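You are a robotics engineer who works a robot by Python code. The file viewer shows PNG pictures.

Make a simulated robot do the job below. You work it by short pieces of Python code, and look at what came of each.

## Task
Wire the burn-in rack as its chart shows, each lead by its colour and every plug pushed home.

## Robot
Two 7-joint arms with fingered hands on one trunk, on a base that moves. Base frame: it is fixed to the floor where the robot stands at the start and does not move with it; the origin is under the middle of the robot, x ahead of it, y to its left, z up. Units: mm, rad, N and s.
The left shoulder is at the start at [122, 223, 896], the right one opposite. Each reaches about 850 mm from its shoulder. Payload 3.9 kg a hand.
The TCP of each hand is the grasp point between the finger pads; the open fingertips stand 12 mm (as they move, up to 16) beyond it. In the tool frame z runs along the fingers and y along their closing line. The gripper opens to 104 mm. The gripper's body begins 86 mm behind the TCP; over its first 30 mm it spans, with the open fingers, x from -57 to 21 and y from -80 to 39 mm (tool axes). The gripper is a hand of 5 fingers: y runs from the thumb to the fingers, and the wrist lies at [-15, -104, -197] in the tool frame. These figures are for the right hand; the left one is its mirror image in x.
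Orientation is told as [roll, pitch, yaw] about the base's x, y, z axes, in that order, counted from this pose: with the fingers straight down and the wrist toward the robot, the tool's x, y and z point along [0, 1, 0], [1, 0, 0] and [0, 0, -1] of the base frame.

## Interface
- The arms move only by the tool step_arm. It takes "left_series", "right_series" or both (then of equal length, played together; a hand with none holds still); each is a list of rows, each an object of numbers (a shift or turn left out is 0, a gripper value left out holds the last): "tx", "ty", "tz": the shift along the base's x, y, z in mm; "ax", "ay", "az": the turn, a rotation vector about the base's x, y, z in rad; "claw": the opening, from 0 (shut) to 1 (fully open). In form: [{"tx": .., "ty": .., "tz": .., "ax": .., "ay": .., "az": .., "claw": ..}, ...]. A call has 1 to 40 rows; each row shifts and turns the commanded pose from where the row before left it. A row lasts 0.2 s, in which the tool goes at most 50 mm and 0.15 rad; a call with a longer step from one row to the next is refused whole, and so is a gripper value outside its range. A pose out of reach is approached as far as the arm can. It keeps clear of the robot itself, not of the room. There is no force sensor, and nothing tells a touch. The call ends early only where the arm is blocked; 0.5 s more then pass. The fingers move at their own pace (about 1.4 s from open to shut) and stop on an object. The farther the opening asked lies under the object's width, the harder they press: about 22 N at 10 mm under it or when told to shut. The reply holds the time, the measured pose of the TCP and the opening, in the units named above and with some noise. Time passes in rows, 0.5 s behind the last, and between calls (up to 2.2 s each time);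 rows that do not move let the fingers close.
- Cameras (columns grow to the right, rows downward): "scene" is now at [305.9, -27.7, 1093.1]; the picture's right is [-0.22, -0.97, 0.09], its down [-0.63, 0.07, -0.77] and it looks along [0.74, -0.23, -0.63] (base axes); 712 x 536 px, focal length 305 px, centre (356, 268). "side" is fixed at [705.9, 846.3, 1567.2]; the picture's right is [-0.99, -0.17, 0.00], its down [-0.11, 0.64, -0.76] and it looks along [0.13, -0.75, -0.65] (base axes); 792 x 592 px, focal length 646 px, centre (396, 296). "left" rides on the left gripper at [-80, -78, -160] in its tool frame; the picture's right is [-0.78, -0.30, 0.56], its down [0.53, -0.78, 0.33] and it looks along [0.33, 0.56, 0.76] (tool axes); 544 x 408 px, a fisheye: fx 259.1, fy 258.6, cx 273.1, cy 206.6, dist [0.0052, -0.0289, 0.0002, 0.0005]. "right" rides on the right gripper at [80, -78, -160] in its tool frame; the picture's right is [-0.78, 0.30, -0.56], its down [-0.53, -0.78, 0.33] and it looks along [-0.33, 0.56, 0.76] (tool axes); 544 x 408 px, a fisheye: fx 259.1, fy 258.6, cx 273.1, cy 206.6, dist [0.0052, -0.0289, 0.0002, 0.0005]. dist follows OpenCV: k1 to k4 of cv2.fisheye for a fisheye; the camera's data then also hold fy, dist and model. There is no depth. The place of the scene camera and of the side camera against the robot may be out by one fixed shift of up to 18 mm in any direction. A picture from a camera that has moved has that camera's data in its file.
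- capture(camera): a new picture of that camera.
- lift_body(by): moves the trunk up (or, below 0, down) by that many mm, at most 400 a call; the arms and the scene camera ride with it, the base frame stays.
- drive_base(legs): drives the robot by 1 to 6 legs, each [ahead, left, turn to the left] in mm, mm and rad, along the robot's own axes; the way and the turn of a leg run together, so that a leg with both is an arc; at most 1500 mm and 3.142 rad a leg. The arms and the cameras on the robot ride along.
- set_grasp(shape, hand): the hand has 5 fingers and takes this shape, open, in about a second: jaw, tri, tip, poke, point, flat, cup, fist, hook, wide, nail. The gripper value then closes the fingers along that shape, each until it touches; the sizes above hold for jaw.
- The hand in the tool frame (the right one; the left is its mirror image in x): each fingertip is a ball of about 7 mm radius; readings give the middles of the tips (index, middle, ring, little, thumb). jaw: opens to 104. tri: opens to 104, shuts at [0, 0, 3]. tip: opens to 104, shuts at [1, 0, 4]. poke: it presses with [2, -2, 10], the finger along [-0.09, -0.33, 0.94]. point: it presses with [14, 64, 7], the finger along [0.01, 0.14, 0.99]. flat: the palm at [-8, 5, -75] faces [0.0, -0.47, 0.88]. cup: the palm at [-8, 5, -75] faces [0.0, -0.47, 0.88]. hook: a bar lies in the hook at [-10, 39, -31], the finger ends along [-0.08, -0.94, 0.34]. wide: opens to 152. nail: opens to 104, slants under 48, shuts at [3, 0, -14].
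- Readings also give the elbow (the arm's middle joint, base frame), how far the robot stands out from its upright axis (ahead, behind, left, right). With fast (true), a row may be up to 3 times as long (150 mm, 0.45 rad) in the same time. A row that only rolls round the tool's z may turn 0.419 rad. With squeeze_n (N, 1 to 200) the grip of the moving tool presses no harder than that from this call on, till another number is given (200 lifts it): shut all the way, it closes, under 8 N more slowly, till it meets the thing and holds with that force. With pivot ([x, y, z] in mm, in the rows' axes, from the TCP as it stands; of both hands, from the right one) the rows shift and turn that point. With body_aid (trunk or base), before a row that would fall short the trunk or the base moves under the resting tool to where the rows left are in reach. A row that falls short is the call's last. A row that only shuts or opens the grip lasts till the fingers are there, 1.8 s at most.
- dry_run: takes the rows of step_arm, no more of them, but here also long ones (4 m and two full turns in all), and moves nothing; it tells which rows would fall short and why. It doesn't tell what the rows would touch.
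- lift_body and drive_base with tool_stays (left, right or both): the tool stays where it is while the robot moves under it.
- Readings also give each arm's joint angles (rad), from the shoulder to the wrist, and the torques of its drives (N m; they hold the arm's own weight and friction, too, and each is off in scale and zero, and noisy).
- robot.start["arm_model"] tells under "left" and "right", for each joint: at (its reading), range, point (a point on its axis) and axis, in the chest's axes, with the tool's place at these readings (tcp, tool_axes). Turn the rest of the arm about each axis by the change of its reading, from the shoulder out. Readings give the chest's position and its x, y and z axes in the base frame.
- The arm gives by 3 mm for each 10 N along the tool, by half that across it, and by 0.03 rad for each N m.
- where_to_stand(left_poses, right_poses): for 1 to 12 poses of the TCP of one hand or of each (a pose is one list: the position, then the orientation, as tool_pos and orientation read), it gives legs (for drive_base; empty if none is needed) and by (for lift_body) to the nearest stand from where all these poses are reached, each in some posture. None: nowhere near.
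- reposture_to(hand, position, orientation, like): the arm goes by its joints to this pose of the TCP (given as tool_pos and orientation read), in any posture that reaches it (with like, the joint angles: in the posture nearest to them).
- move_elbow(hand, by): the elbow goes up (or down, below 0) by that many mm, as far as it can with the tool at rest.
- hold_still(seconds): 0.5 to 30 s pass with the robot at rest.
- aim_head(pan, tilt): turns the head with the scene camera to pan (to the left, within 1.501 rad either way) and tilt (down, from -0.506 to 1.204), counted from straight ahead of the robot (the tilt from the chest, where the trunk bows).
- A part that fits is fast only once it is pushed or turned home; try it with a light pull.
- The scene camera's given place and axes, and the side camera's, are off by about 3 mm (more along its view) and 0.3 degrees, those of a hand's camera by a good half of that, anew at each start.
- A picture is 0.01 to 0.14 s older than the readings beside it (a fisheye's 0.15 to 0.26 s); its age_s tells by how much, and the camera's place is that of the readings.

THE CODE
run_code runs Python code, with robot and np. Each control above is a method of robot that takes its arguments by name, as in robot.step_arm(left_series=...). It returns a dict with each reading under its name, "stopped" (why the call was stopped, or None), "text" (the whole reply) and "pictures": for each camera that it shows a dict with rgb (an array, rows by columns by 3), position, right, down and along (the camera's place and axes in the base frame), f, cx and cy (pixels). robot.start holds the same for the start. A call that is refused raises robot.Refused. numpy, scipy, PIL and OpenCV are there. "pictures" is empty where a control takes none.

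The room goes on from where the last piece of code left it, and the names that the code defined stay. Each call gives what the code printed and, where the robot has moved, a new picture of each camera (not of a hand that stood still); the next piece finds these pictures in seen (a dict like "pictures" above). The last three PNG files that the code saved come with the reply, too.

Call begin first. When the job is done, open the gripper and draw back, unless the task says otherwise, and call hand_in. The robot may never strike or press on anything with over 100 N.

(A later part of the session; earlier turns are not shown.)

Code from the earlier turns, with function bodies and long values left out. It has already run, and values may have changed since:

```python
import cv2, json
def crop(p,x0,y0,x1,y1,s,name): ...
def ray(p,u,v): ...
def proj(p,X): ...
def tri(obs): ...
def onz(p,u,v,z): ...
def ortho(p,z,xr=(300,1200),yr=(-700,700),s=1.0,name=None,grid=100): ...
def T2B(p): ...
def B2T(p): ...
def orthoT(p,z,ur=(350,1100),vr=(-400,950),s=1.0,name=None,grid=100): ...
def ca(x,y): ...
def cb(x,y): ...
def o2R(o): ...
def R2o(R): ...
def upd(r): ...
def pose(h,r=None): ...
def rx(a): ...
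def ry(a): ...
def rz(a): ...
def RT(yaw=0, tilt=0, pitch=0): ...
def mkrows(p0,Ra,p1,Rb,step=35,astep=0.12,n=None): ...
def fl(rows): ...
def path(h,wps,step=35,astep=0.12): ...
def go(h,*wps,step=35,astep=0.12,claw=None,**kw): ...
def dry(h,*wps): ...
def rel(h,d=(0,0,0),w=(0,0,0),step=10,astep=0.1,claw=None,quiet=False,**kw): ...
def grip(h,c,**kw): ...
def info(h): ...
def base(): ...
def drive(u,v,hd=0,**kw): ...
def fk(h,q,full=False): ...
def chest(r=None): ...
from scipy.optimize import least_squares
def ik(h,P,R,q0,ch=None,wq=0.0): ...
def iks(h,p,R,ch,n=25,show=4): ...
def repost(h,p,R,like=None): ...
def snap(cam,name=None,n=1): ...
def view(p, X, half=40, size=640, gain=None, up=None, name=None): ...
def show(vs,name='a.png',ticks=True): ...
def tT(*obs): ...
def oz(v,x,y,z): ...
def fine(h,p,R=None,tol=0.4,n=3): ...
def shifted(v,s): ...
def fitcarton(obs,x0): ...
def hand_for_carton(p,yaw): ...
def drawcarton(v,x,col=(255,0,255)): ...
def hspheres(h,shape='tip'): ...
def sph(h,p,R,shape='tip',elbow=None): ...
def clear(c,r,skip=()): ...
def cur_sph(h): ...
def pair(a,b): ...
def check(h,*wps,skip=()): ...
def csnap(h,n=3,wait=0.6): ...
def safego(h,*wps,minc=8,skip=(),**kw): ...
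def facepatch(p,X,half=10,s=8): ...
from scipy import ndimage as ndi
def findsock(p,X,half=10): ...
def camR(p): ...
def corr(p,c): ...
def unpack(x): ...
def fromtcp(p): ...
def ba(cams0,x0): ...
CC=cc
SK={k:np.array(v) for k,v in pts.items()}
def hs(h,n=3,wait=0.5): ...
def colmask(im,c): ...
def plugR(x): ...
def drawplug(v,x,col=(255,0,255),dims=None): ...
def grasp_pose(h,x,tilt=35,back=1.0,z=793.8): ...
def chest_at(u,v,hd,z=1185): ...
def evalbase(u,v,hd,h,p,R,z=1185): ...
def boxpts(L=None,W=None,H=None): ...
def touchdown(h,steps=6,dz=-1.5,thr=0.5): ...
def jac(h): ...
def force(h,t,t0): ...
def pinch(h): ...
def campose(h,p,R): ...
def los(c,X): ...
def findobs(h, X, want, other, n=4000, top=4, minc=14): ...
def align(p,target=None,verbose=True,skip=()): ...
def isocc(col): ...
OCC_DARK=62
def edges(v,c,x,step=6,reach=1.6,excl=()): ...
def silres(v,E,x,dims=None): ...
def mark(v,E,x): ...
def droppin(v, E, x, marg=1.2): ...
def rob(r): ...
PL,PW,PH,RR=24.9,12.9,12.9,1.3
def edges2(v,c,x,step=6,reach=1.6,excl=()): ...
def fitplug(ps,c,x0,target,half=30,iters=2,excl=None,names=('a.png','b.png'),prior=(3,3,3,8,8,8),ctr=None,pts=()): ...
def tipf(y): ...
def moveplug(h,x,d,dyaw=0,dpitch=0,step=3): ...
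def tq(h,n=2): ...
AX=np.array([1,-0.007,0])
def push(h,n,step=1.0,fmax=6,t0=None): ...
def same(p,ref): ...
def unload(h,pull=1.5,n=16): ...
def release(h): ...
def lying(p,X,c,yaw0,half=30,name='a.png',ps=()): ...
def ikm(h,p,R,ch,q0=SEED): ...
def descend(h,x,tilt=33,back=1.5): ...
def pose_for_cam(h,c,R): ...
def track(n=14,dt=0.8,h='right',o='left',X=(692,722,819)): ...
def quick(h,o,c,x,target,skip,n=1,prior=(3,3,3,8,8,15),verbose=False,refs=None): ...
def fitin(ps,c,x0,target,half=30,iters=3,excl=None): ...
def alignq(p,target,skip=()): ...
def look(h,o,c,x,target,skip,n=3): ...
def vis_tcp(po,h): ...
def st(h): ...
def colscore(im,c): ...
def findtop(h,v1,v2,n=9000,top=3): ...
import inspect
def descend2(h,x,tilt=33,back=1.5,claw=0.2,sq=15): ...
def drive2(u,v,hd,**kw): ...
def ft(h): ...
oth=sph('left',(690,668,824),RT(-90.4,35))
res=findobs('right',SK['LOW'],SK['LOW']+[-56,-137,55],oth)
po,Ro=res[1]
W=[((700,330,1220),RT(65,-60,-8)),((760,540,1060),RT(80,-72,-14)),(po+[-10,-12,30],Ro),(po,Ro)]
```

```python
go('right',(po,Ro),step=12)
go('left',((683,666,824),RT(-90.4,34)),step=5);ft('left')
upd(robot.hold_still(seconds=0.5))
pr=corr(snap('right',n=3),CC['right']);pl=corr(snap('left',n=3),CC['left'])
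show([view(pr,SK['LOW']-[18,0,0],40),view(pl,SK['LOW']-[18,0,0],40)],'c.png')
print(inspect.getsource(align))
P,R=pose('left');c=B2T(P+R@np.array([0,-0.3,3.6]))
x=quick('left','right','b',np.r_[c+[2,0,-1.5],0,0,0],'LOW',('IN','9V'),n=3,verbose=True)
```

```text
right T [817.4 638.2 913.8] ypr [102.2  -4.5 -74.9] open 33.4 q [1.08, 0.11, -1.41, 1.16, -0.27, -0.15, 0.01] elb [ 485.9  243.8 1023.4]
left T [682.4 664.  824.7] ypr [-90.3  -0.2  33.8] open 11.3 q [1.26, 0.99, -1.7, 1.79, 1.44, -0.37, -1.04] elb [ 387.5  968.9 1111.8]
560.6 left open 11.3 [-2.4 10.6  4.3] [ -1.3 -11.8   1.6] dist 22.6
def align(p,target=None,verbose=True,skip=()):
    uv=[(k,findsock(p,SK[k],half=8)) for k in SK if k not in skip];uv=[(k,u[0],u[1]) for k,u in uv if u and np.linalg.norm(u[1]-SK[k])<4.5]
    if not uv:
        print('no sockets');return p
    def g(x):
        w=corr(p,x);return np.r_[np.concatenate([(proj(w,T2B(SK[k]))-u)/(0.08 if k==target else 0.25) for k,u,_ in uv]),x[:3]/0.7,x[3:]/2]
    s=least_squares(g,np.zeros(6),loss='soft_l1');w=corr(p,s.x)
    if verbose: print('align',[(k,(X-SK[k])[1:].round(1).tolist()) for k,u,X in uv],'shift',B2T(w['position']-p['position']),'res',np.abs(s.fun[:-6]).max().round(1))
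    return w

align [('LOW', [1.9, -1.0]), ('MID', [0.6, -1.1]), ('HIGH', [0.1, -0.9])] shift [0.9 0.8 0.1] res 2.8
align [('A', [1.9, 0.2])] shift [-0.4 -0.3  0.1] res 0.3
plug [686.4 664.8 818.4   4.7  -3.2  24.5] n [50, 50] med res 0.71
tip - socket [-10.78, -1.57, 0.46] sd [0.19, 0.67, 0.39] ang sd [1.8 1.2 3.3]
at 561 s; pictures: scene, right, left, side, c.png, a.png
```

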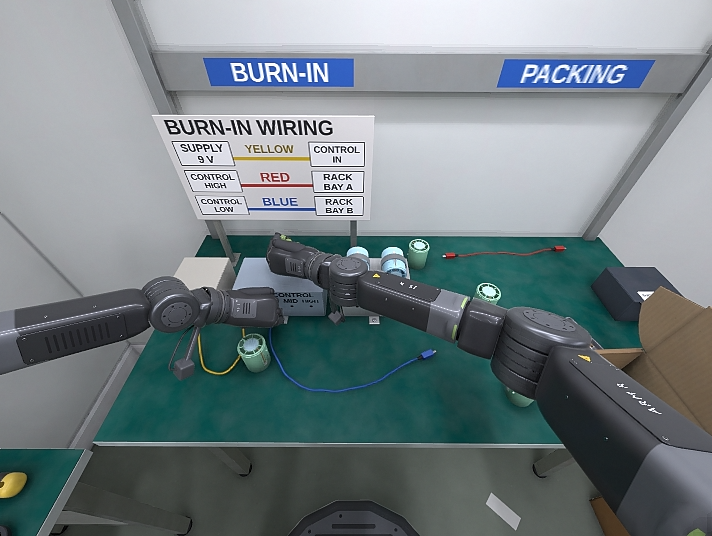

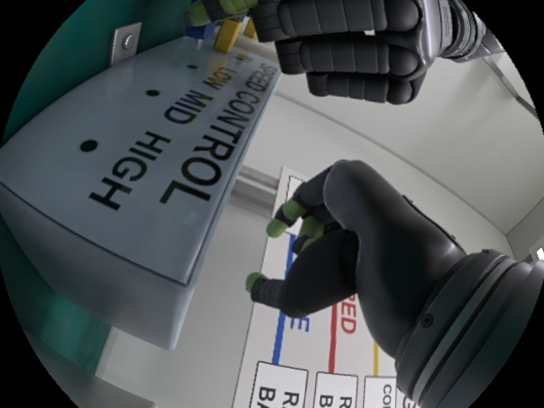

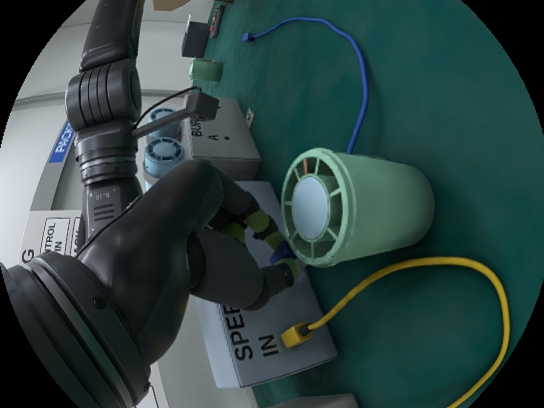

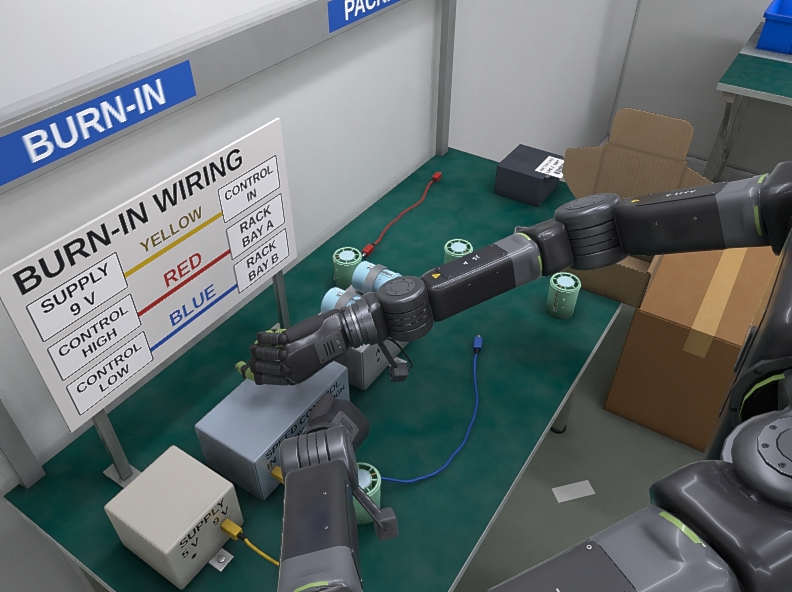

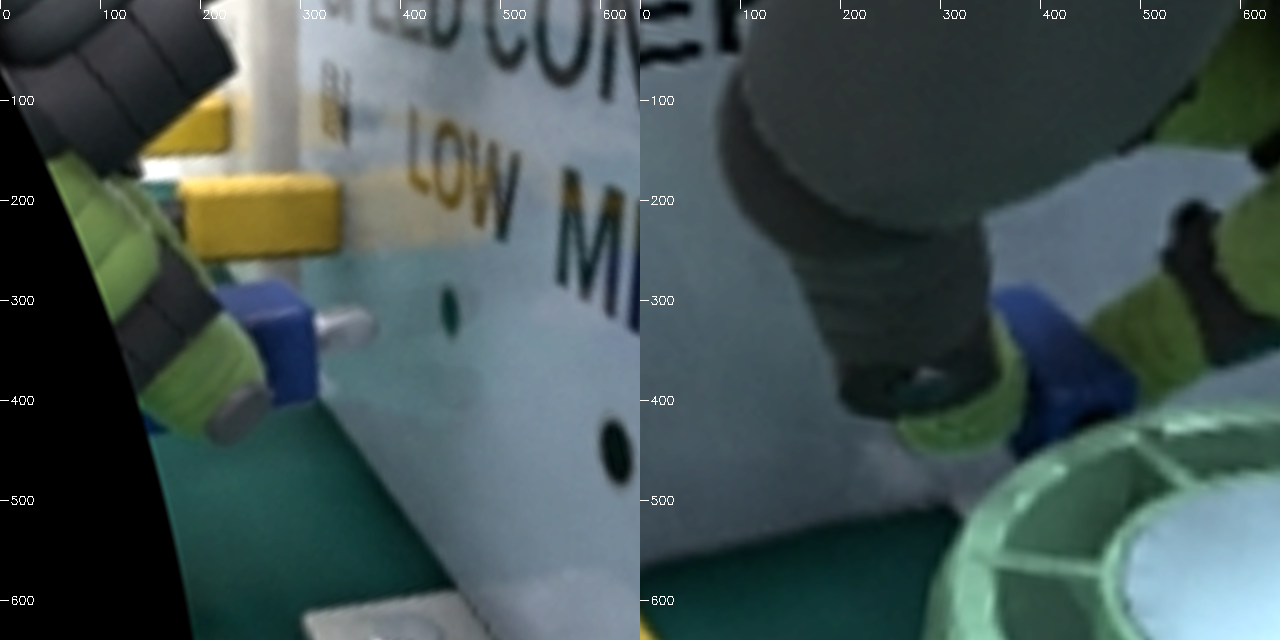

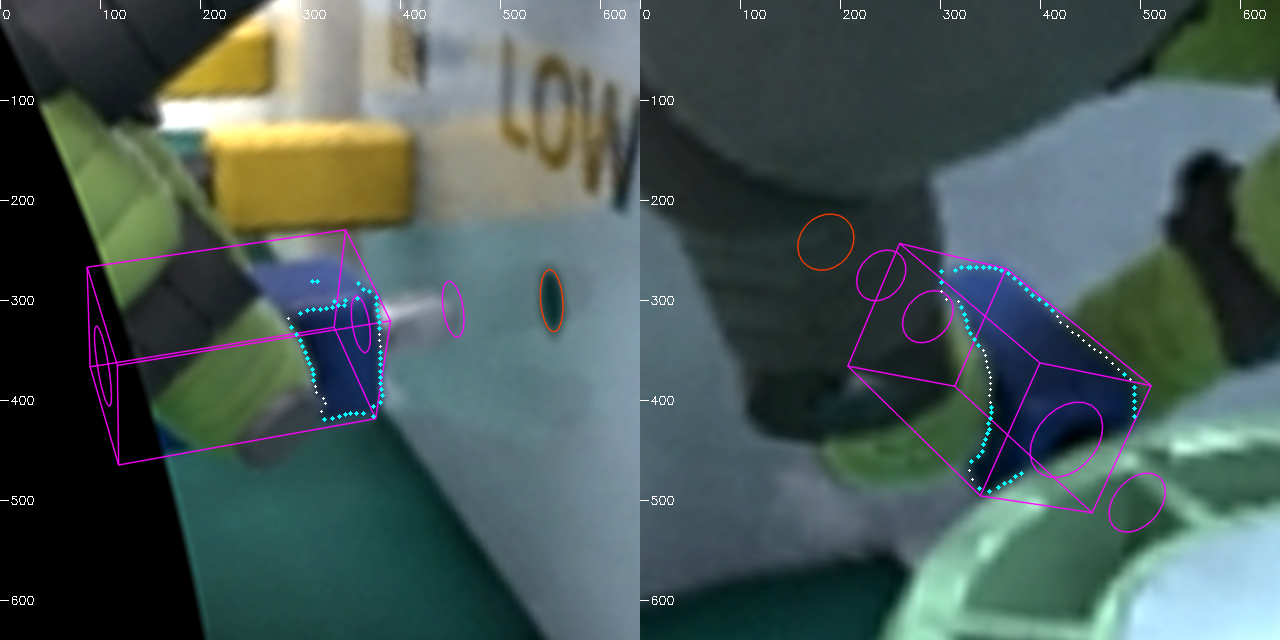

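```python
v1=view(pr,SK['LOW']-[18,0,0],40,gain=1.0);v2=view(pl,SK['LOW']-[18,0,0],40,gain=1.0)
for n,v,pts in [('r',v1,[(260,295),(290,360),(400,380),(400,270),(340,325),(200,400),(250,440),(280,265),(250,400)]),('l',v2,[(380,310),(440,380),(400,400),(450,250),(370,370),(500,350),(460,415),(330,480)])]:
    print(n,[(p,v['rgb'][p[1],p[0]].tolist()) for p in pts])
print(PL,globals().get('PW'))
```

```text
r [((260, 295), [40, 49, 79]), ((290, 360), [11, 23, 46]), ((400, 380), [48, 64, 69]), ((400, 270), [56, 72, 76]), ((340, 325), [69, 73, 79]), ((200, 400), [37, 54, 29]), ((250, 440), [23, 43, 41]), ((280, 265), [56, 57, 54]), ((250, 400), [29, 33, 36])]
l [((380, 310), [25, 39, 70]), ((440, 380), [9, 18, 34]), ((400, 400), [2, 9, 21]), ((450, 250), [61, 73, 84]), ((370, 370), [43, 59, 41]), ((500, 350), [25, 36, 17]), ((460, 415), [0, 4, 7]), ((330, 480), [40, 48, 54])]
24.9 12.9
at 561 s; pictures: none, as the robot has not moved
```

```python
def colscore(im,c):
    f=im.astype(float)+4;r,g,b=f[...,0],f[...,1],f[...,2];s=r+g+b
    if c=='y': return np.minimum((r-g*0.96)/s*6,((r+g)/2-b*1.5)/s*3)
    if c=='r': return (r-1.5*np.maximum(g,b))/s*3
    if c=='b': return np.minimum((b-1.4*r)/s*3,(b-1.32*g)/s*4)
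x=fitplug([align(pr,'LOW',skip=('IN','9V')),align(pl,'LOW',skip=('IN','9V'))],'b',np.r_[c+[2,0,-1.5],0,0,0],'LOW',prior=(3,3,3,8,8,10),iters=3)
oth=cur_sph('left')
res2=findobs('right',SK['LOW']-[20,0,0],SK['LOW']+[-30,-110,100],oth)
res3=findobs('right',SK['LOW']-[20,0,0],SK['LOW']+[-110,-120,40],oth)
```

```text
align [('LOW', [1.9, -1.0]), ('MID', [0.6, -1.1]), ('HIGH', [0.1, -0.9])] shift [0.8 0.8 0.1] res 2.8
align [('A', [2.0, 0.2])] shift [-0.4 -0.4  0.1] res 0.3
plug [686.2 664.4 818.   10.7  -0.1  -3.8] n [55, 43] med res 0.35
tip - socket [-11.21, 0.24, -1.12] sd [0.17, 0.59, 0.42] ang sd [1.6 1.6 1.9]
[108.6 -71.  -18.2] p [782.3 721.6 952.3] cam [683.2 556.8 918.4] uv [80.2 89.5] cl 33.6 oth 38 mg 0.36
[102.4 -63.3 -34.3] p [768.9 736.  946.6] cam [690.2 560.1 914.8] uv [ 56.2 137.1] cl 24.6 oth 34 mg 0.26
[109.4 -56.8   0.4] p [821.7 692.3 892.2] cam [679.6 560.  913.3] uv [150.5  73.6] cl 17.1 oth 39 mg 0.22
[ 89.3 -53.  -25.4] p [825.8 690.3 910.8] cam [687.7 552.2 913.8] uv [97.3 90.3] cl 19.2 oth 50 mg 0.29
[ 51.7 -68.  -32.4] p [789.  600.3 901.8] cam [603.6 552.8 862.6] uv [184.7  67.1] cl 20.8 oth 22 mg 0.56
[ 60.5 -60.6 -33.6] p [788.2 626.5 899. ] cam [610.2 550.3 873.6] uv [158.5 107.1] cl 19.6 oth 21 mg 0.54
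[ 55.3 -78.7 -30.7] p [793.8 603.7 907.6] cam [617.4 544.5 848.3] uv [220.4  45.5] cl 22.6 oth 16 mg 0.54
[ 94.6 -87.3   9.5] p [772.9 597.  932.4] cam [603.3 532.2 860.6] uv [218.8  39.5] cl 31.7 oth 17 mg 0.57
at 561 s; pictures: a.png
```

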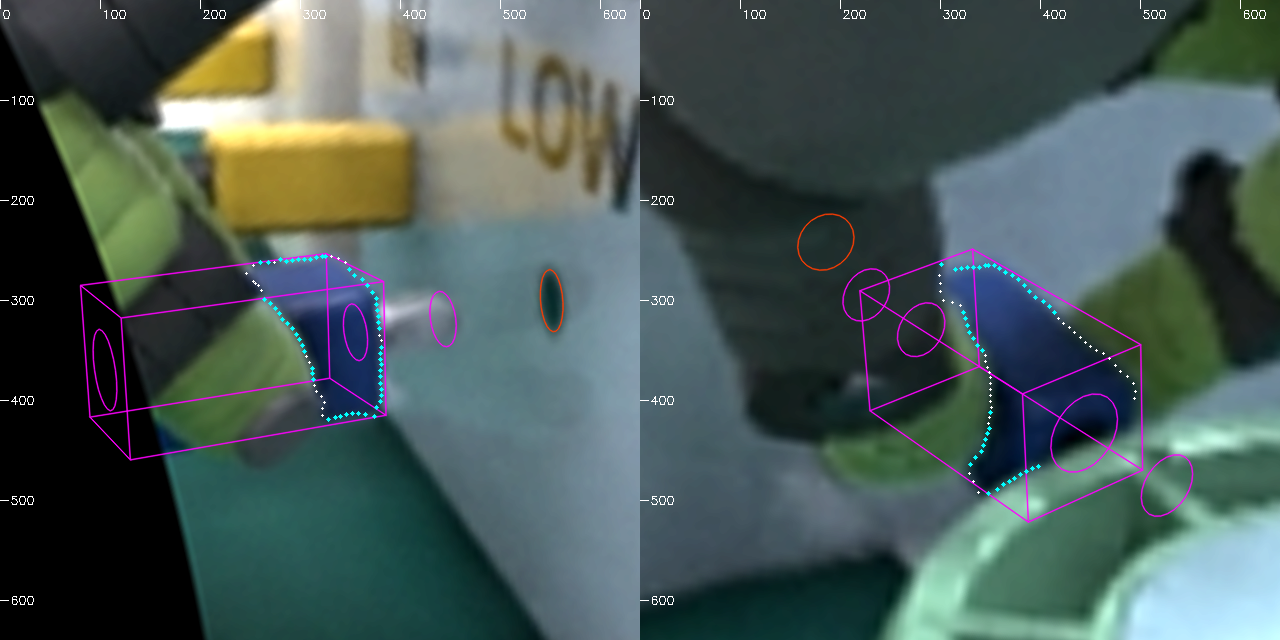

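```python
prA=pr
p2,R2=res2[3];p3,R3=res3[1]
check('right',(p2+[0,-15,25],R2),(p2,R2))
go('right',(po+[0,0,20],Ro),(p2+[0,-10,15],R2),(p2,R2),step=15,astep=0.08)
prB=hs('right');ft('left')
check('right',(p2+[0,-15,25],R2),(p3+[0,-10,30],R3),(p3,R3))
go('right',(p2+[0,-15,25],R2),(p3+[0,-10,30],R3),(p3,R3),step=15,astep=0.08)
prC=hs('right');ft('left');pl=hs('left')
show([view(prB,SK['LOW']-[18,0,0],35),view(prC,SK['LOW']-[18,0,0],35)],'c.png')
sk=('IN','9V')
x=fitplug([align(prB,'LOW',skip=sk),align(prC,'LOW',skip=sk),align(prA,'MID',skip=sk+('LOW',)),align(pl,'LOW',skip=sk)],'b',x,'LOW',prior=(3,3,3,8,8,10),iters=3)
```

```text
-> [825.8 675.3 935.8] clear (25.5, 'rackfans', 4) other 56 ikerr 0.000 mg 0.38 elb [ 523.8  289.8 1115.4]
 -> [825.8 690.3 910.8] clear (19.2, 'rackfans', 3) other 50 ikerr 0.000 mg 0.30 elb [ 515.9  315.  1095.5]
right T [825.4 689.8 909.5] ypr [110.2 -15.  -56. ] open 33.4 q [1.35, -0.1, -1.8, 0.7, 0.07, 0.32, 0.4] elb [ 513.7  307.  1099.8]
564.8 left open 12.0 [-2.4 10.6  4.3] [ -0.6 -11.9   2. ] dist 22.7
 -> [825.8 675.3 935.8] clear (25.5, 'rackfans', 4) other 61 ikerr 0.000 mg 0.34 elb [ 524.1  291.  1119. ]
 -> [788.2 616.5 929. ] clear (39.9, 'rackfans', 6) other 43 ikerr 0.000 mg 0.54 elb [ 493.   214.6 1035.5]
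 -> [788.2 626.5 899. ] clear (19.6, 'ctrl', 10) other 21 ikerr 0.000 mg 0.55 elb [ 481.9  231.  1011.7]
right T [788.1 625.8 899.8] ypr [ 90.4 -15.6 -64.6] open 33.4 q [1.02, 0.15, -1.42, 1.32, -0.37, -0.4, 0.34] elb [ 477.2  228.6 1008.3]
568.1 left open 11.6 [-2.4 10.6  4.3] [ -0.6 -11.9   2. ] dist 22.7
no sockets
align [('LOW', [0.4, -1.0]), ('MID', [0.0, -1.1]), ('HIGH', [0.2, -1.0])] shift [ 0.2 -0.   0.8] res 1.3
align [('MID', [0.6, -1.1]), ('HIGH', [0.1, -0.9])] shift [0.3 0.2 0.6] res 0.4
align [('A', [1.8, 0.2]), ('B', [3.0, 0.2])] shift [-0.4 -0.2  0.1] res 0.6
plug [685.8 664.6 818.    8.   -2.4  -1.1] n [62, 32, 55, 41] med res 0.48
tip - socket [-11.51, -0.55, -0.25] sd [0.13, 0.41, 0.27] ang sd [1.2 0.8 1.9]
at 569 s; pictures: scene, right, side, c.png, a.png, b.png
```

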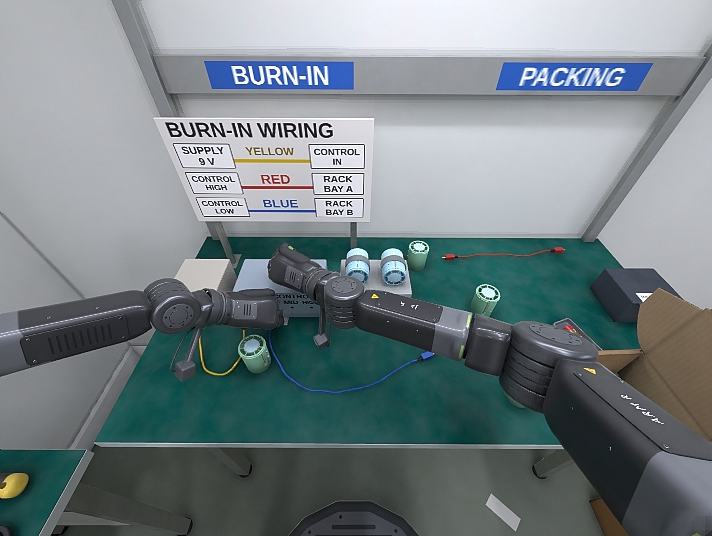

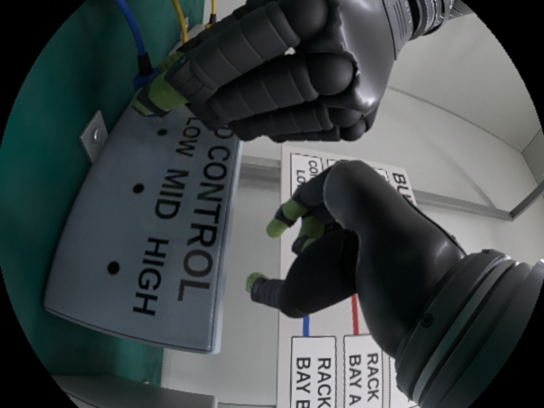

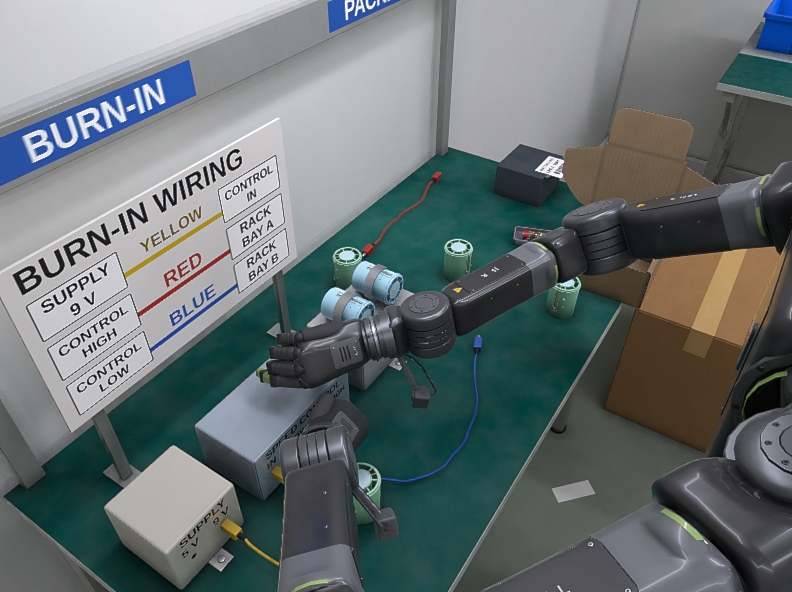

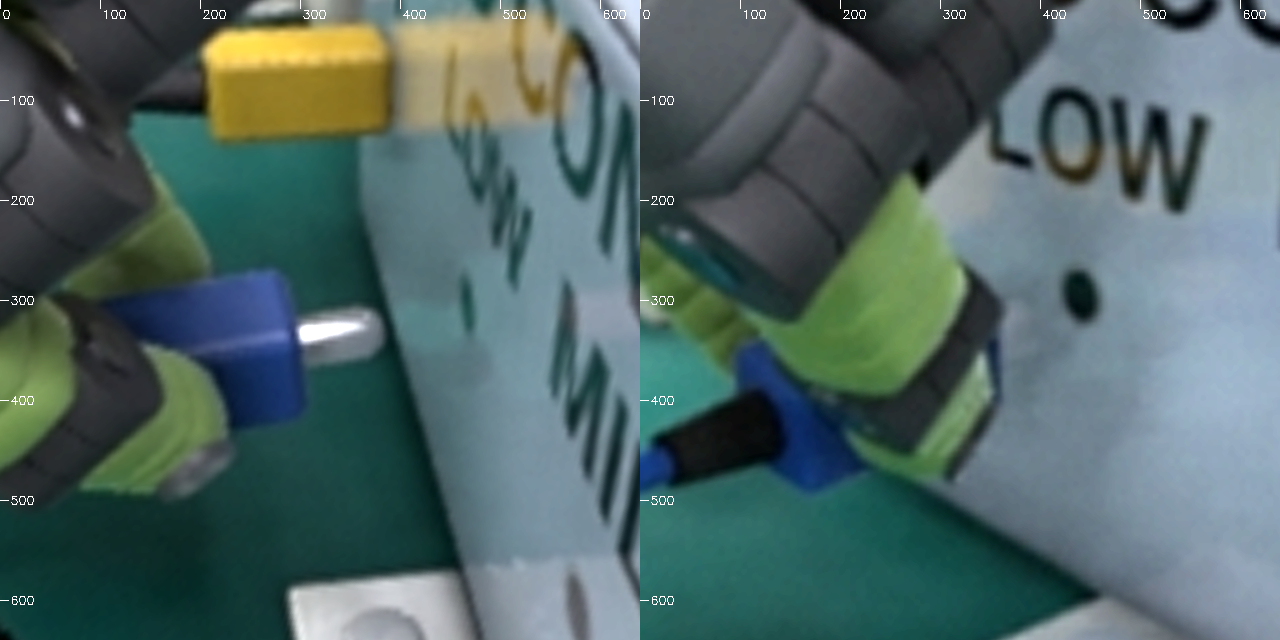

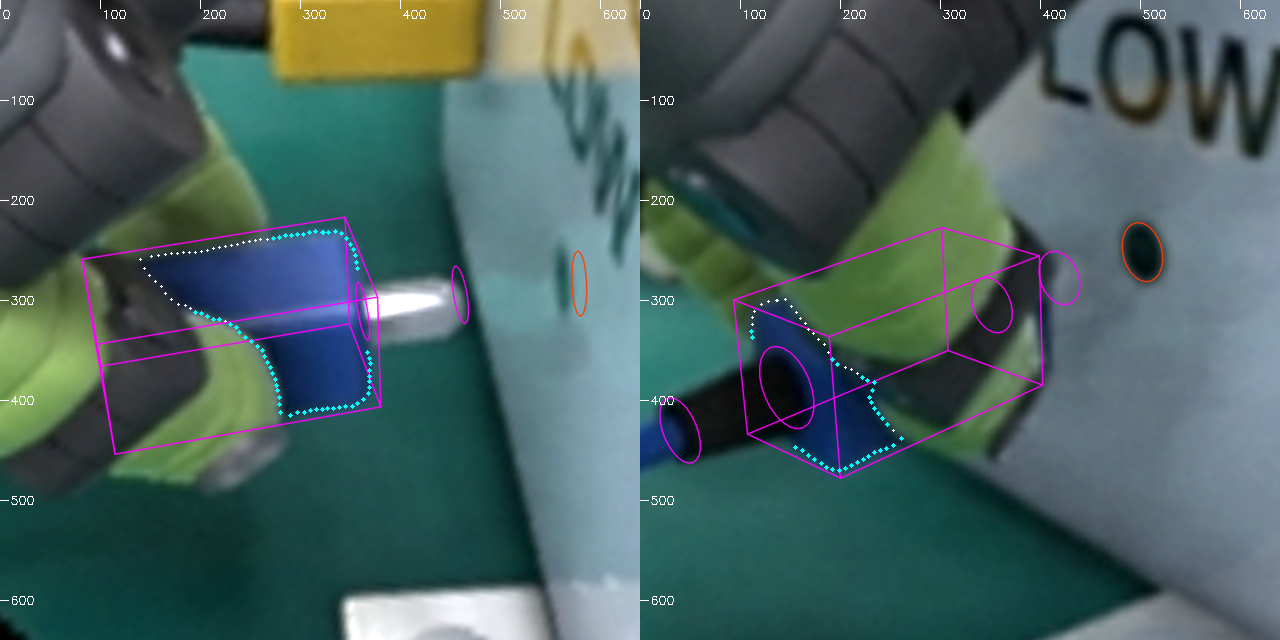

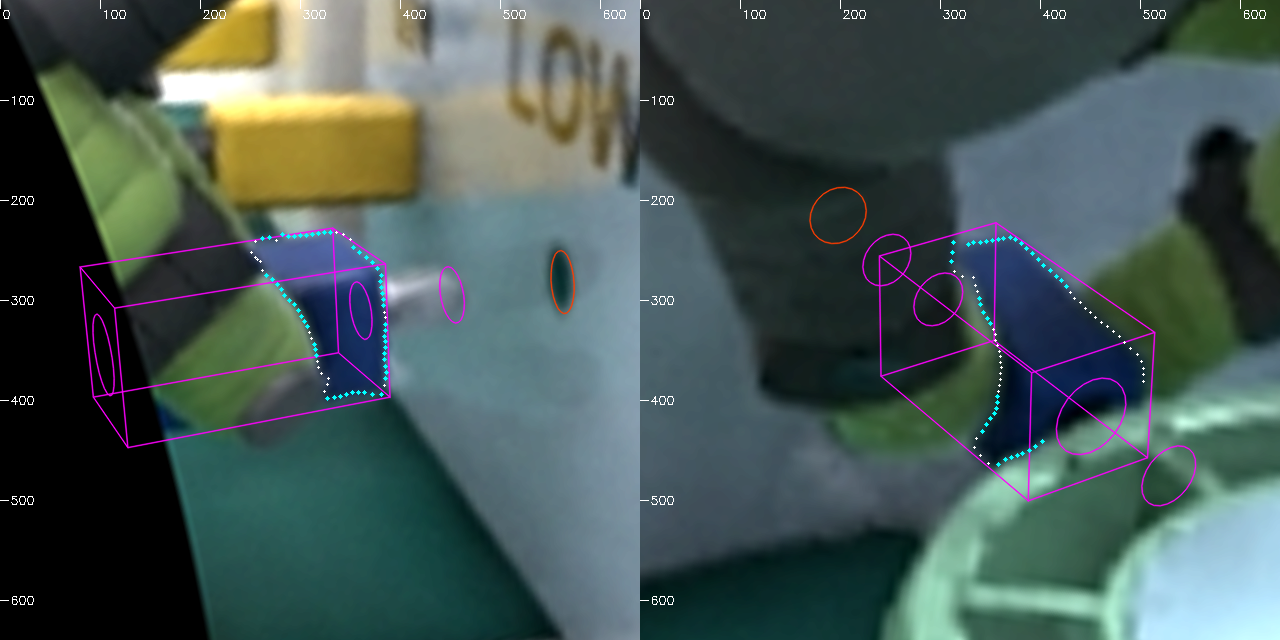

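```python
def isocc(col):
    r,g,b=col;mx=max(col);sat=(mx-min(col))/max(mx,1)
    if g>r*0.98 and g>b*1.1 and r>0.55*g: return True
    if sat<0.33 and mx<OCC_DARK: return True
    return False
def findsock2(p,X,half=9,rad=3.5):
    v=view(p,X,half,size=180,gain=1.0);g=v['rgb'].astype(float).mean(2)
    t=np.linspace(0,2*np.pi,40);e=proj(v,T2B(np.array(X)+np.stack([0*t,3.1*np.cos(t),3.1*np.sin(t)],1)))
    m=np.zeros((180*4,180*4),np.uint8);cv2.fillPoly(m,[(e*4).astype(np.int32)],255);m=cv2.resize(m,(180,180),interpolation=cv2.INTER_AREA)/255.
    m=cv2.GaussianBlur(m,(0,0),4);k=int(rad*10);T=(-m[k:-k,k:-k]).astype(np.float32)
    wm=(ndi.distance_transform_edt(m[k:-k,k:-k]<0.15)<12).astype(np.float32)
    c=cv2.matchTemplate(g.astype(np.float32),T,cv2.TM_CCOEFF_NORMED,mask=wm);c=np.nan_to_num(c,posinf=0,neginf=0);j,i=np.unravel_index(c.argmax(),c.shape)
    if c.max()<0.8 or min(i,j)==0 or max(i,j)==2*k: return None
    d=np.array([i-k,j-k],float);Pt=v['position']+(v['along']+d[0]/v['f']*v['right']+d[1]/v['f']*v['down'])*v['dist_mm']
    return proj(p,Pt),d/10,c.max()
def align(p,target=None,verbose=True,skip=()):
    uv=[]
    for k in SK:
        if k in skip: continue
        q=proj(p,T2B(SK[k]))
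        if not(12<q[0]<531 and 12<q[1]<395) or np.linalg.norm(T2B(SK[k])-p['position'])>330: continue
        u=findsock2(p,SK[k])
        if u: uv.append((k,u[0],u[1],u[2]))
    if not uv:
        print('no sockets');return p
    def g(x):
        w=corr(p,x);return np.r_[np.concatenate([(proj(w,T2B(SK[k]))-u)/(0.12 if k==target else 0.35) for k,u,_,_ in uv]),x[:3]/0.7,x[3:]/2]
    s=least_squares(g,np.zeros(6),loss='soft_l1');w=corr(p,s.x)
    if verbose: print('align',[(k,d.round(1).tolist(),round(float(c),2)) for k,u,d,c in uv],'shift',B2T(w['position']-p['position']),'res',np.abs(s.fun[:-6]).max().round(1))
    return w
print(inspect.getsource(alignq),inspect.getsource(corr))
ps=[align(p,'LOW',skip=sk) for p in (prB,prC,prA,pl)]
x=fitplug(ps,'b',x,'LOW',prior=(3,3,3,8,8,10),iters=3)
```

```text
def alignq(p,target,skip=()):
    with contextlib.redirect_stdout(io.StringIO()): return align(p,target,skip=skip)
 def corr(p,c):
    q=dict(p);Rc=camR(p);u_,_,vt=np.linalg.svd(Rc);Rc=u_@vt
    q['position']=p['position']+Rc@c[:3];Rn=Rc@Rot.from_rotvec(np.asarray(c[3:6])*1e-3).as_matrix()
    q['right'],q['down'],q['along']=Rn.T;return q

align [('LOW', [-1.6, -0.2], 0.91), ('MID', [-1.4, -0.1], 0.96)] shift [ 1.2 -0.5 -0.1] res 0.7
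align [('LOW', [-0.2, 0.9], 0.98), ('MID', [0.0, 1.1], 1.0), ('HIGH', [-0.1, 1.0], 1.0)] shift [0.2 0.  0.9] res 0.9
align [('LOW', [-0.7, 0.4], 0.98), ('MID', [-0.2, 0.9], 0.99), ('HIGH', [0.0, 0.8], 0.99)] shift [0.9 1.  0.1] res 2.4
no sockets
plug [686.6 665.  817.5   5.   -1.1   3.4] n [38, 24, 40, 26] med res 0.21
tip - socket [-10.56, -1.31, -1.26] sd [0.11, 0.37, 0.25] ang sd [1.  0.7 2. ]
at 569 s; pictures: a.png, b.png
```

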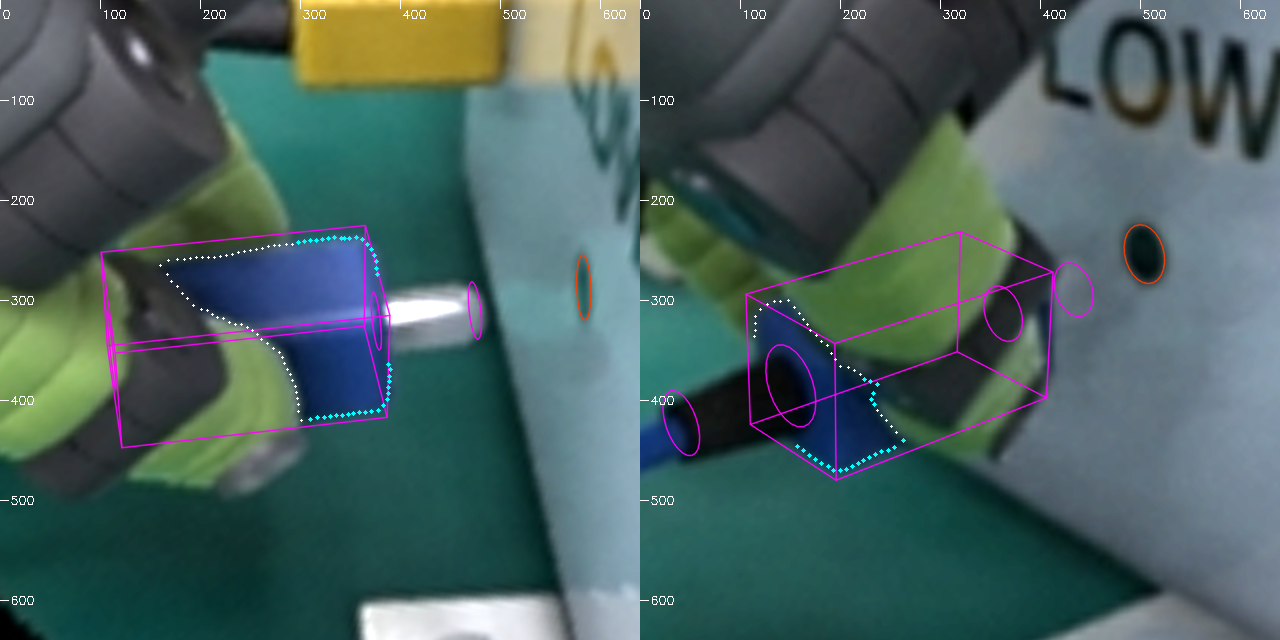

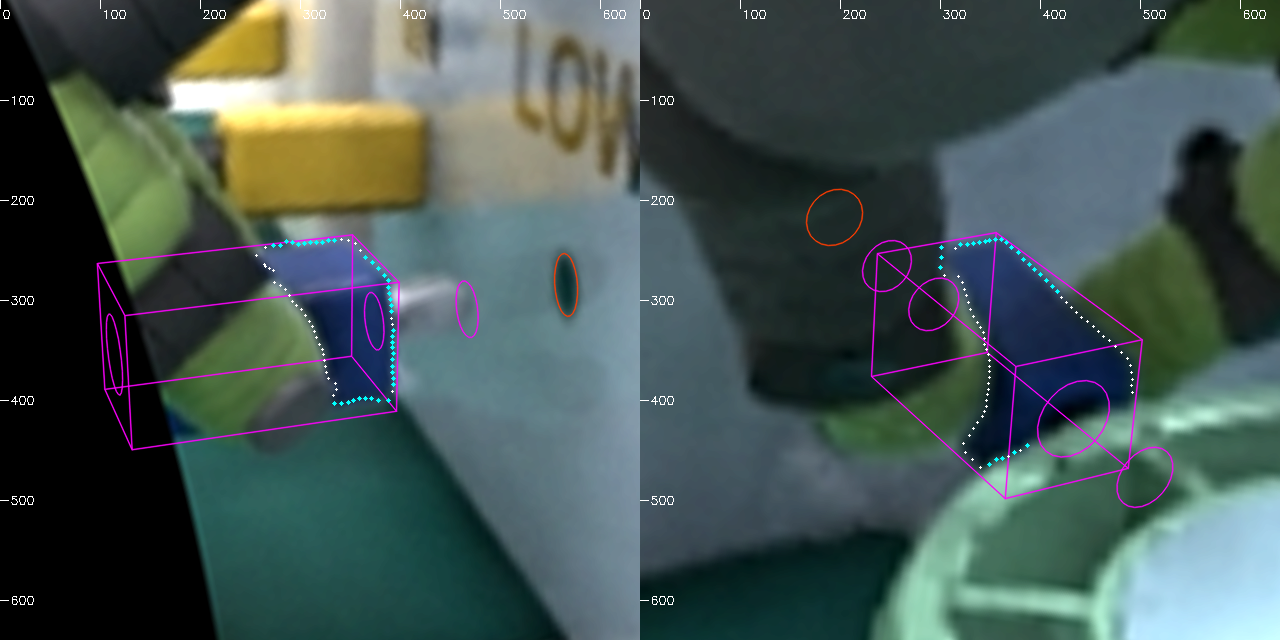

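```python
x=moveplug('left',x,[6.5,1.3,1.3],-5,1.0);ft('left')
RA=RT(86,-74,-20);pA,_=pose_for_cam('right',SK['LOW']+[-58,-132,50],RA)
check('right',(pA+[0,0,12],RA),(pA,RA),(p2+[0,-10,15],R2),(p2,R2))
go('right',(pA+[-5,0,15],RA),(pA,RA),step=15,astep=0.08);prA=hs('right');ft('left')
go('right',(pA+[0,0,20],RA),(p2+[0,-10,15],R2),(p2,R2),step=15,astep=0.08);prB=hs('right');ft('left');pl=hs('left')
ps=[align(p,'LOW',skip=sk) for p in (prB,prA,pl)]
x=fitplug(ps,'b',x,'LOW',prior=(3,3,3,5,5,10),iters=3)
```

```text
left T [689.6 668.1 827.2] ypr [-95.5   0.1  33.1] open 11.6 q [1.23, 0.97, -1.65, 1.7, 1.75, -0.45, -1.41] elb [ 389.5  965.1 1108. ]
569.8 left open 11.6 [-2.4 10.6  4.3] [ -0.6 -11.9   2. ] dist 22.7
 -> [810.4 654.5 923.9] clear (28.9, 'rackfans', 3) other 23 ikerr 0.000 mg 0.50 elb [ 495.3  250.4 1034.2]
 -> [810.4 654.5 911.9] clear (21.9, 'rackfans', 3) other 24 ikerr 0.000 mg 0.48 elb [ 489.2  254.6 1022.6]
 -> [825.8 680.3 925.8] clear (21.0, 'rackfans', 3) other 43 ikerr 0.000 mg 0.35 elb [ 517.3  297.3 1095.6]
 -> [825.8 690.3 910.8] clear (19.2, 'rackfans', 3) other 52 ikerr 0.000 mg 0.30 elb [ 511.4  315.  1084.4]
right T [811.  655.5 912.9] ypr [105.2  -5.3 -75.1] open 33.4 q [1.08, 0.08, -1.42, 1.1, -0.49, -0.08, 0.23] elb [ 488.9  251.4 1021.9]
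572.1 left open 11.6 [-2.4 10.6  4.3] [ -0.6 -11.9   2. ] dist 22.7
right T [826.9 691.8 909.2] ypr [110.3 -15.1 -55.7] open 33.4 q [1.32, -0.1, -1.71, 0.68, -0.14, 0.33, 0.53] elb [ 514.   313.2 1090. ]
574.9 left open 11.6 [-2.4 10.6  4.3] [ -0.6 -11.9   2. ] dist 22.7
align [('LOW', [-0.5, 0.2], 0.93), ('MID', [-0.1, 0.7], 0.94)] shift [ 0.7  1.1 -0.6] res 1.3
align [('LOW', [-0.6, -0.8], 0.97), ('MID', [-0.3, -0.5], 0.99), ('HIGH', [-0.2, -0.5], 0.99)] shift [ 0.5  0.3 -0.9] res 1.4
no sockets
plug [694.1 668.8 818.4  -1.8  -4.7  15.5] n [40, 45, 21] med res 0.22
tip - socket [-3.02, -0.08, 1.03] sd [0.1, 0.47, 0.3] ang sd [1.4 1.  2.7]
at 575 s; pictures: scene, right, left, side, a.png, b.png
```

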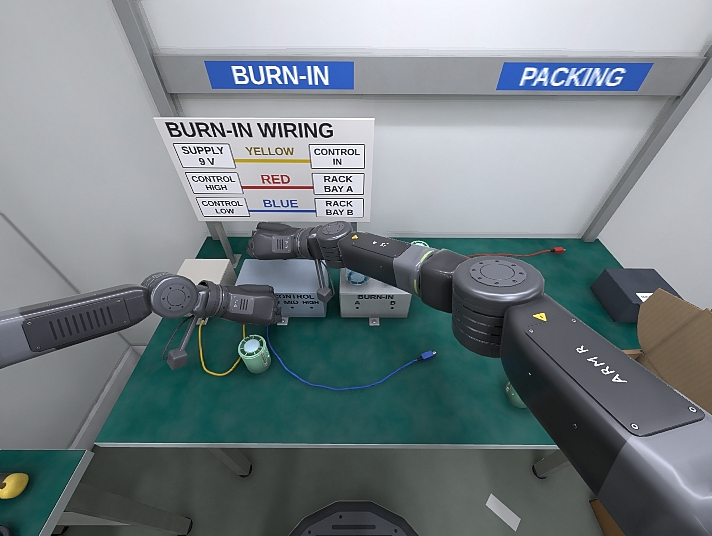

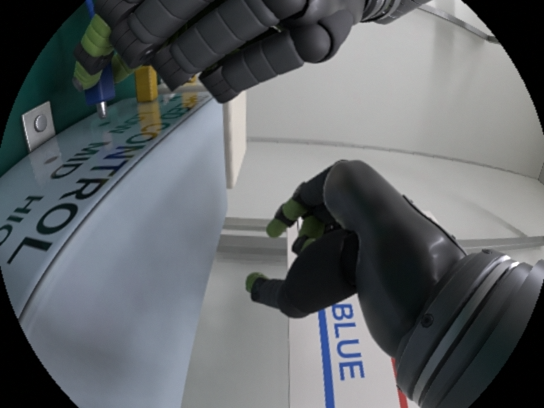

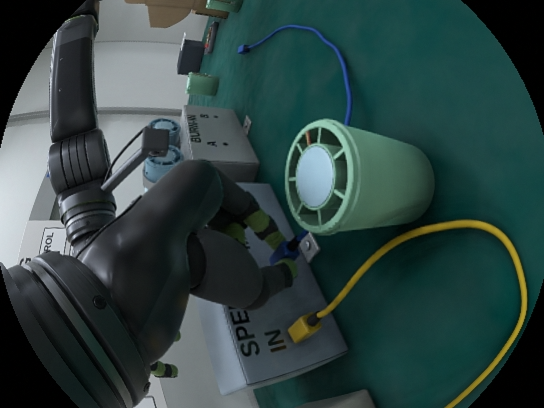

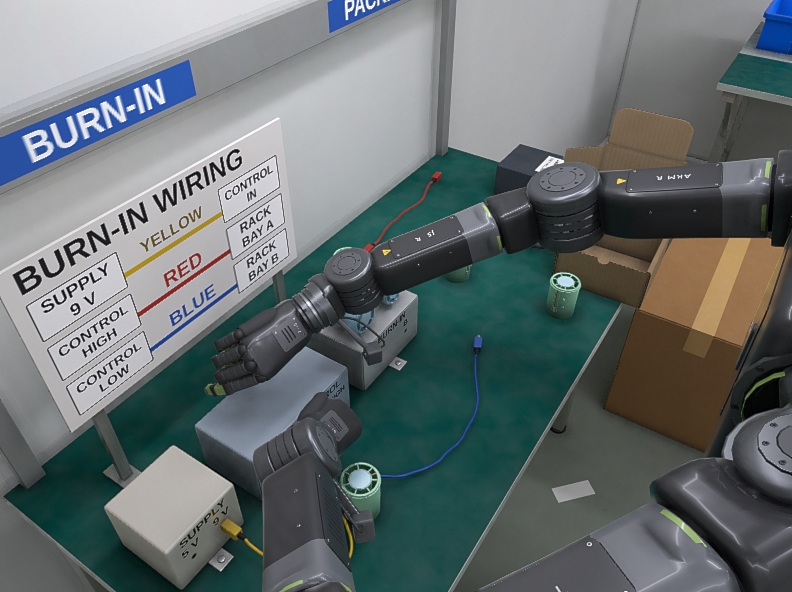

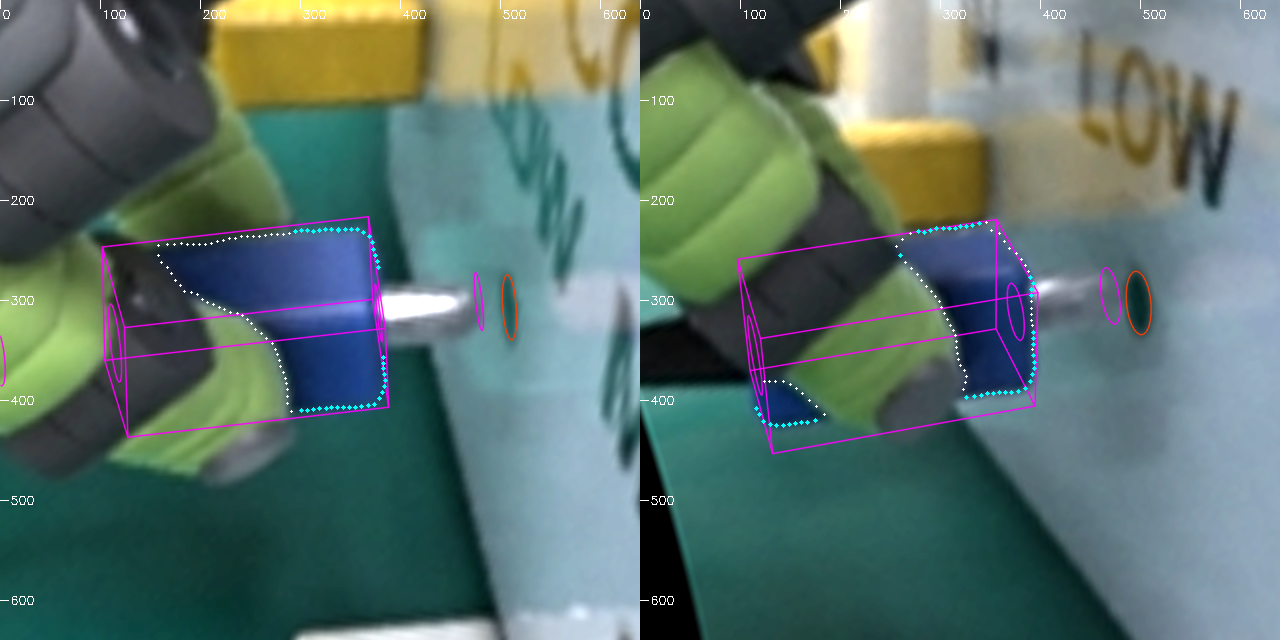

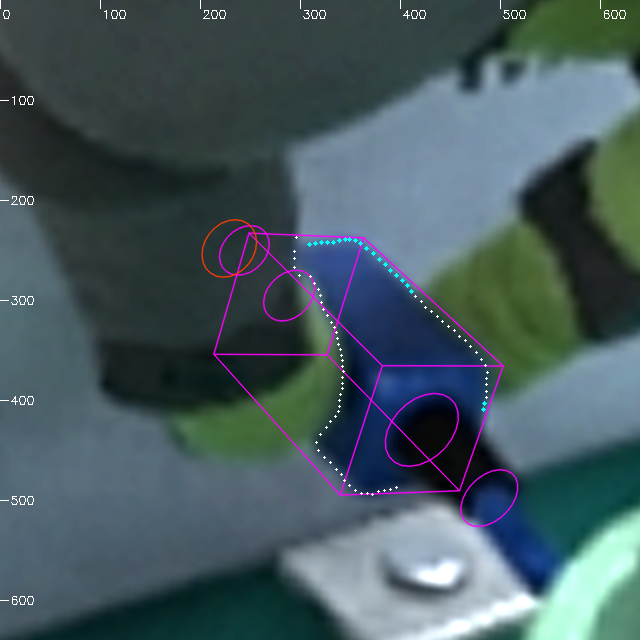

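```python
x0=x.copy();x0[3:]=[0,0,2]
x=fitplug(ps,'b',x0,'LOW',prior=(3,3,3,5,5,1.0),iters=3)
def zoompin(ps,target,x=None,half=12,name='c.png'):
    ws=[]
    for p in ps:
        w=view(p,SK[target]-[6,0,0],half)
        L=proj(w,T2B(np.array([SK[target]-AX*16,SK[target]+AX*0])))
        for s_ in np.linspace(0,1,17):
            q=L[0]+(L[1]-L[0])*s_;cv2.circle(w['rgb'],(int(q[0]),int(q[1])),2,(255,60,0),-1)
        ws.append(w)
    show(ws,name);return ws
ws=zoompin(ps[:2],'LOW')
```

```text
plug [694.  668.8 818.5   0.3  -2.6   2.1] n [41, 47, 22] med res 0.28
tip - socket [-3.06, 0.72, 0.33] sd [0.09, 0.34, 0.28] ang sd [0.9 0.8 0.9]
at 575 s; pictures: a.png, b.png, c.png
```

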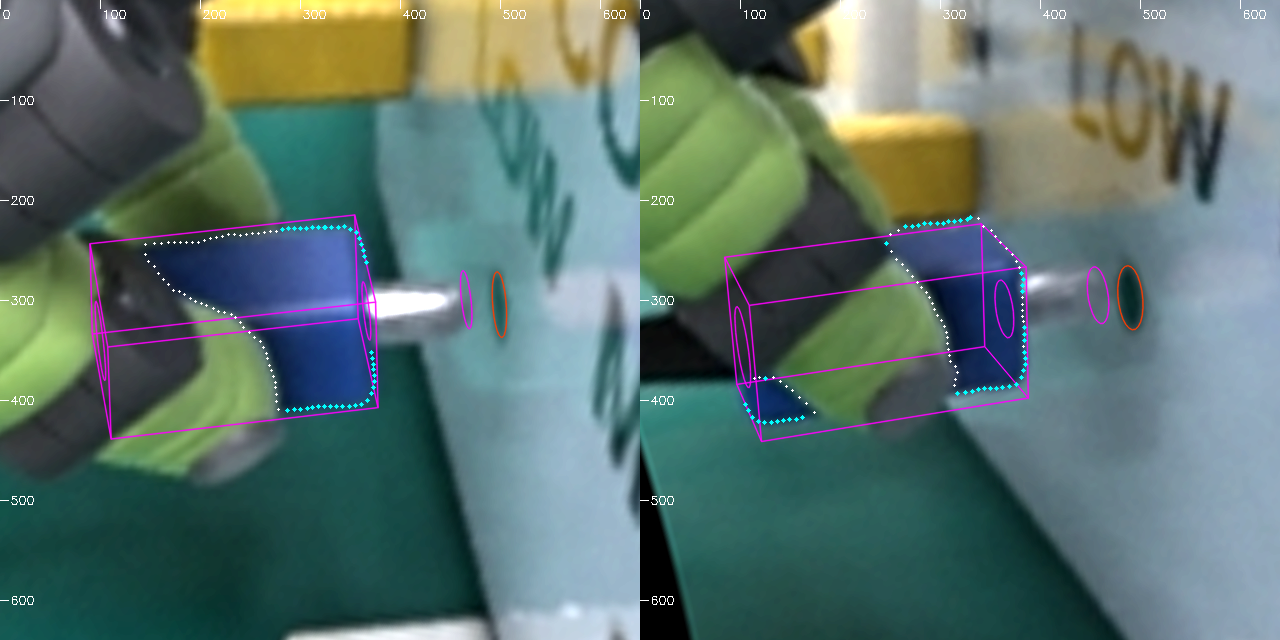

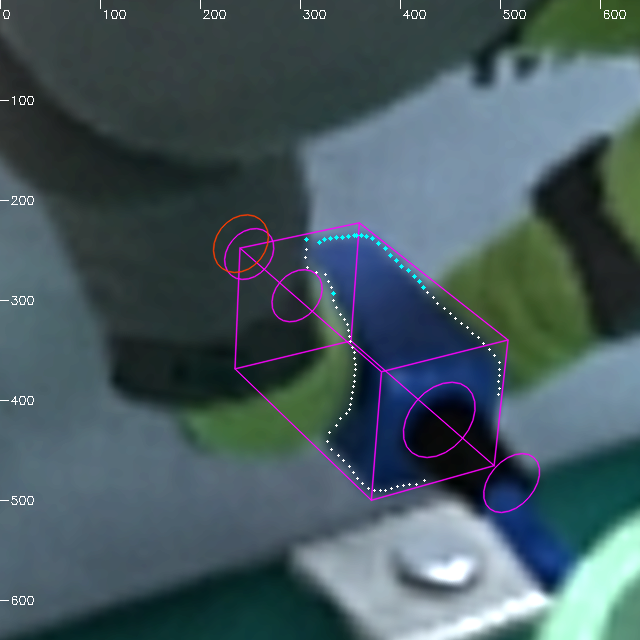

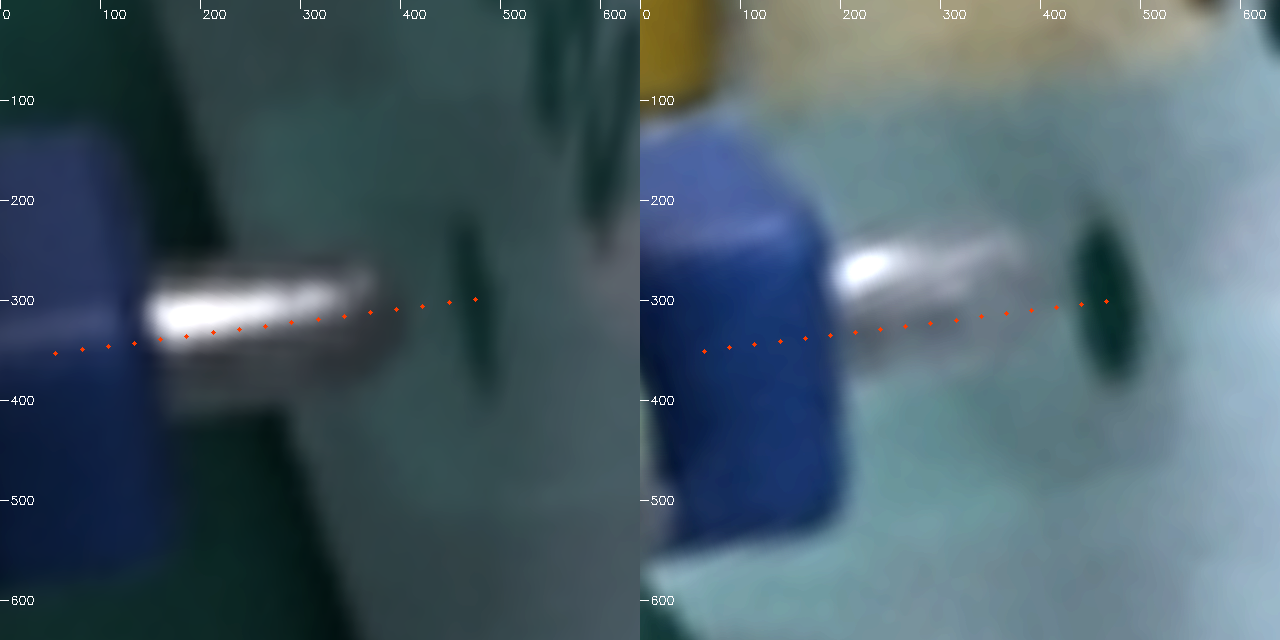

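```python
x=moveplug('left',x,[0,1.0,-1.0],0,1.5);ft('left')
resL=findobs('right',SK['LOW']-[8,0,0],SK['LOW']+[-55,-130,12],cur_sph('left'),n=12000,minc=13)
```

```text
left T [688.2 667.4 826.2] ypr [-95.4  -0.2  31.4] open 11.6 q [1.23, 0.96, -1.64, 1.69, 1.78, -0.47, -1.42] elb [ 392.   963.8 1108.2]
575.9 left open 11.6 [-2.4 10.6  4.3] [ -0.6 -11.9   2. ] dist 22.7
[ 65.7 -81.9 -35. ] p [810.5 635.3 903.7] cam [658.4 532.7 836.7] uv [231.5  60.2] cl 16.6 oth 15 mg 0.43
[ 92.  -85.7  -7.1] p [811.9 626.9 904.5] cam [660.8 523.7 836.2] uv [253.1  51.9] cl 16.7 oth 18 mg 0.45
[104.9 -86.2   0.7] p [812.  640.2 907.6] cam [671.5 523.6 838.5] uv [247.2  54.2] cl 13.3 oth 16 mg 0.45
[100.7 -91.9  -1.4] p [804.  629.8 924.2] cam [666.6 520.1 839.1] uv [240.6  42. ] cl 22.7 oth 17 mg 0.51
at 576 s; pictures: scene, side
```

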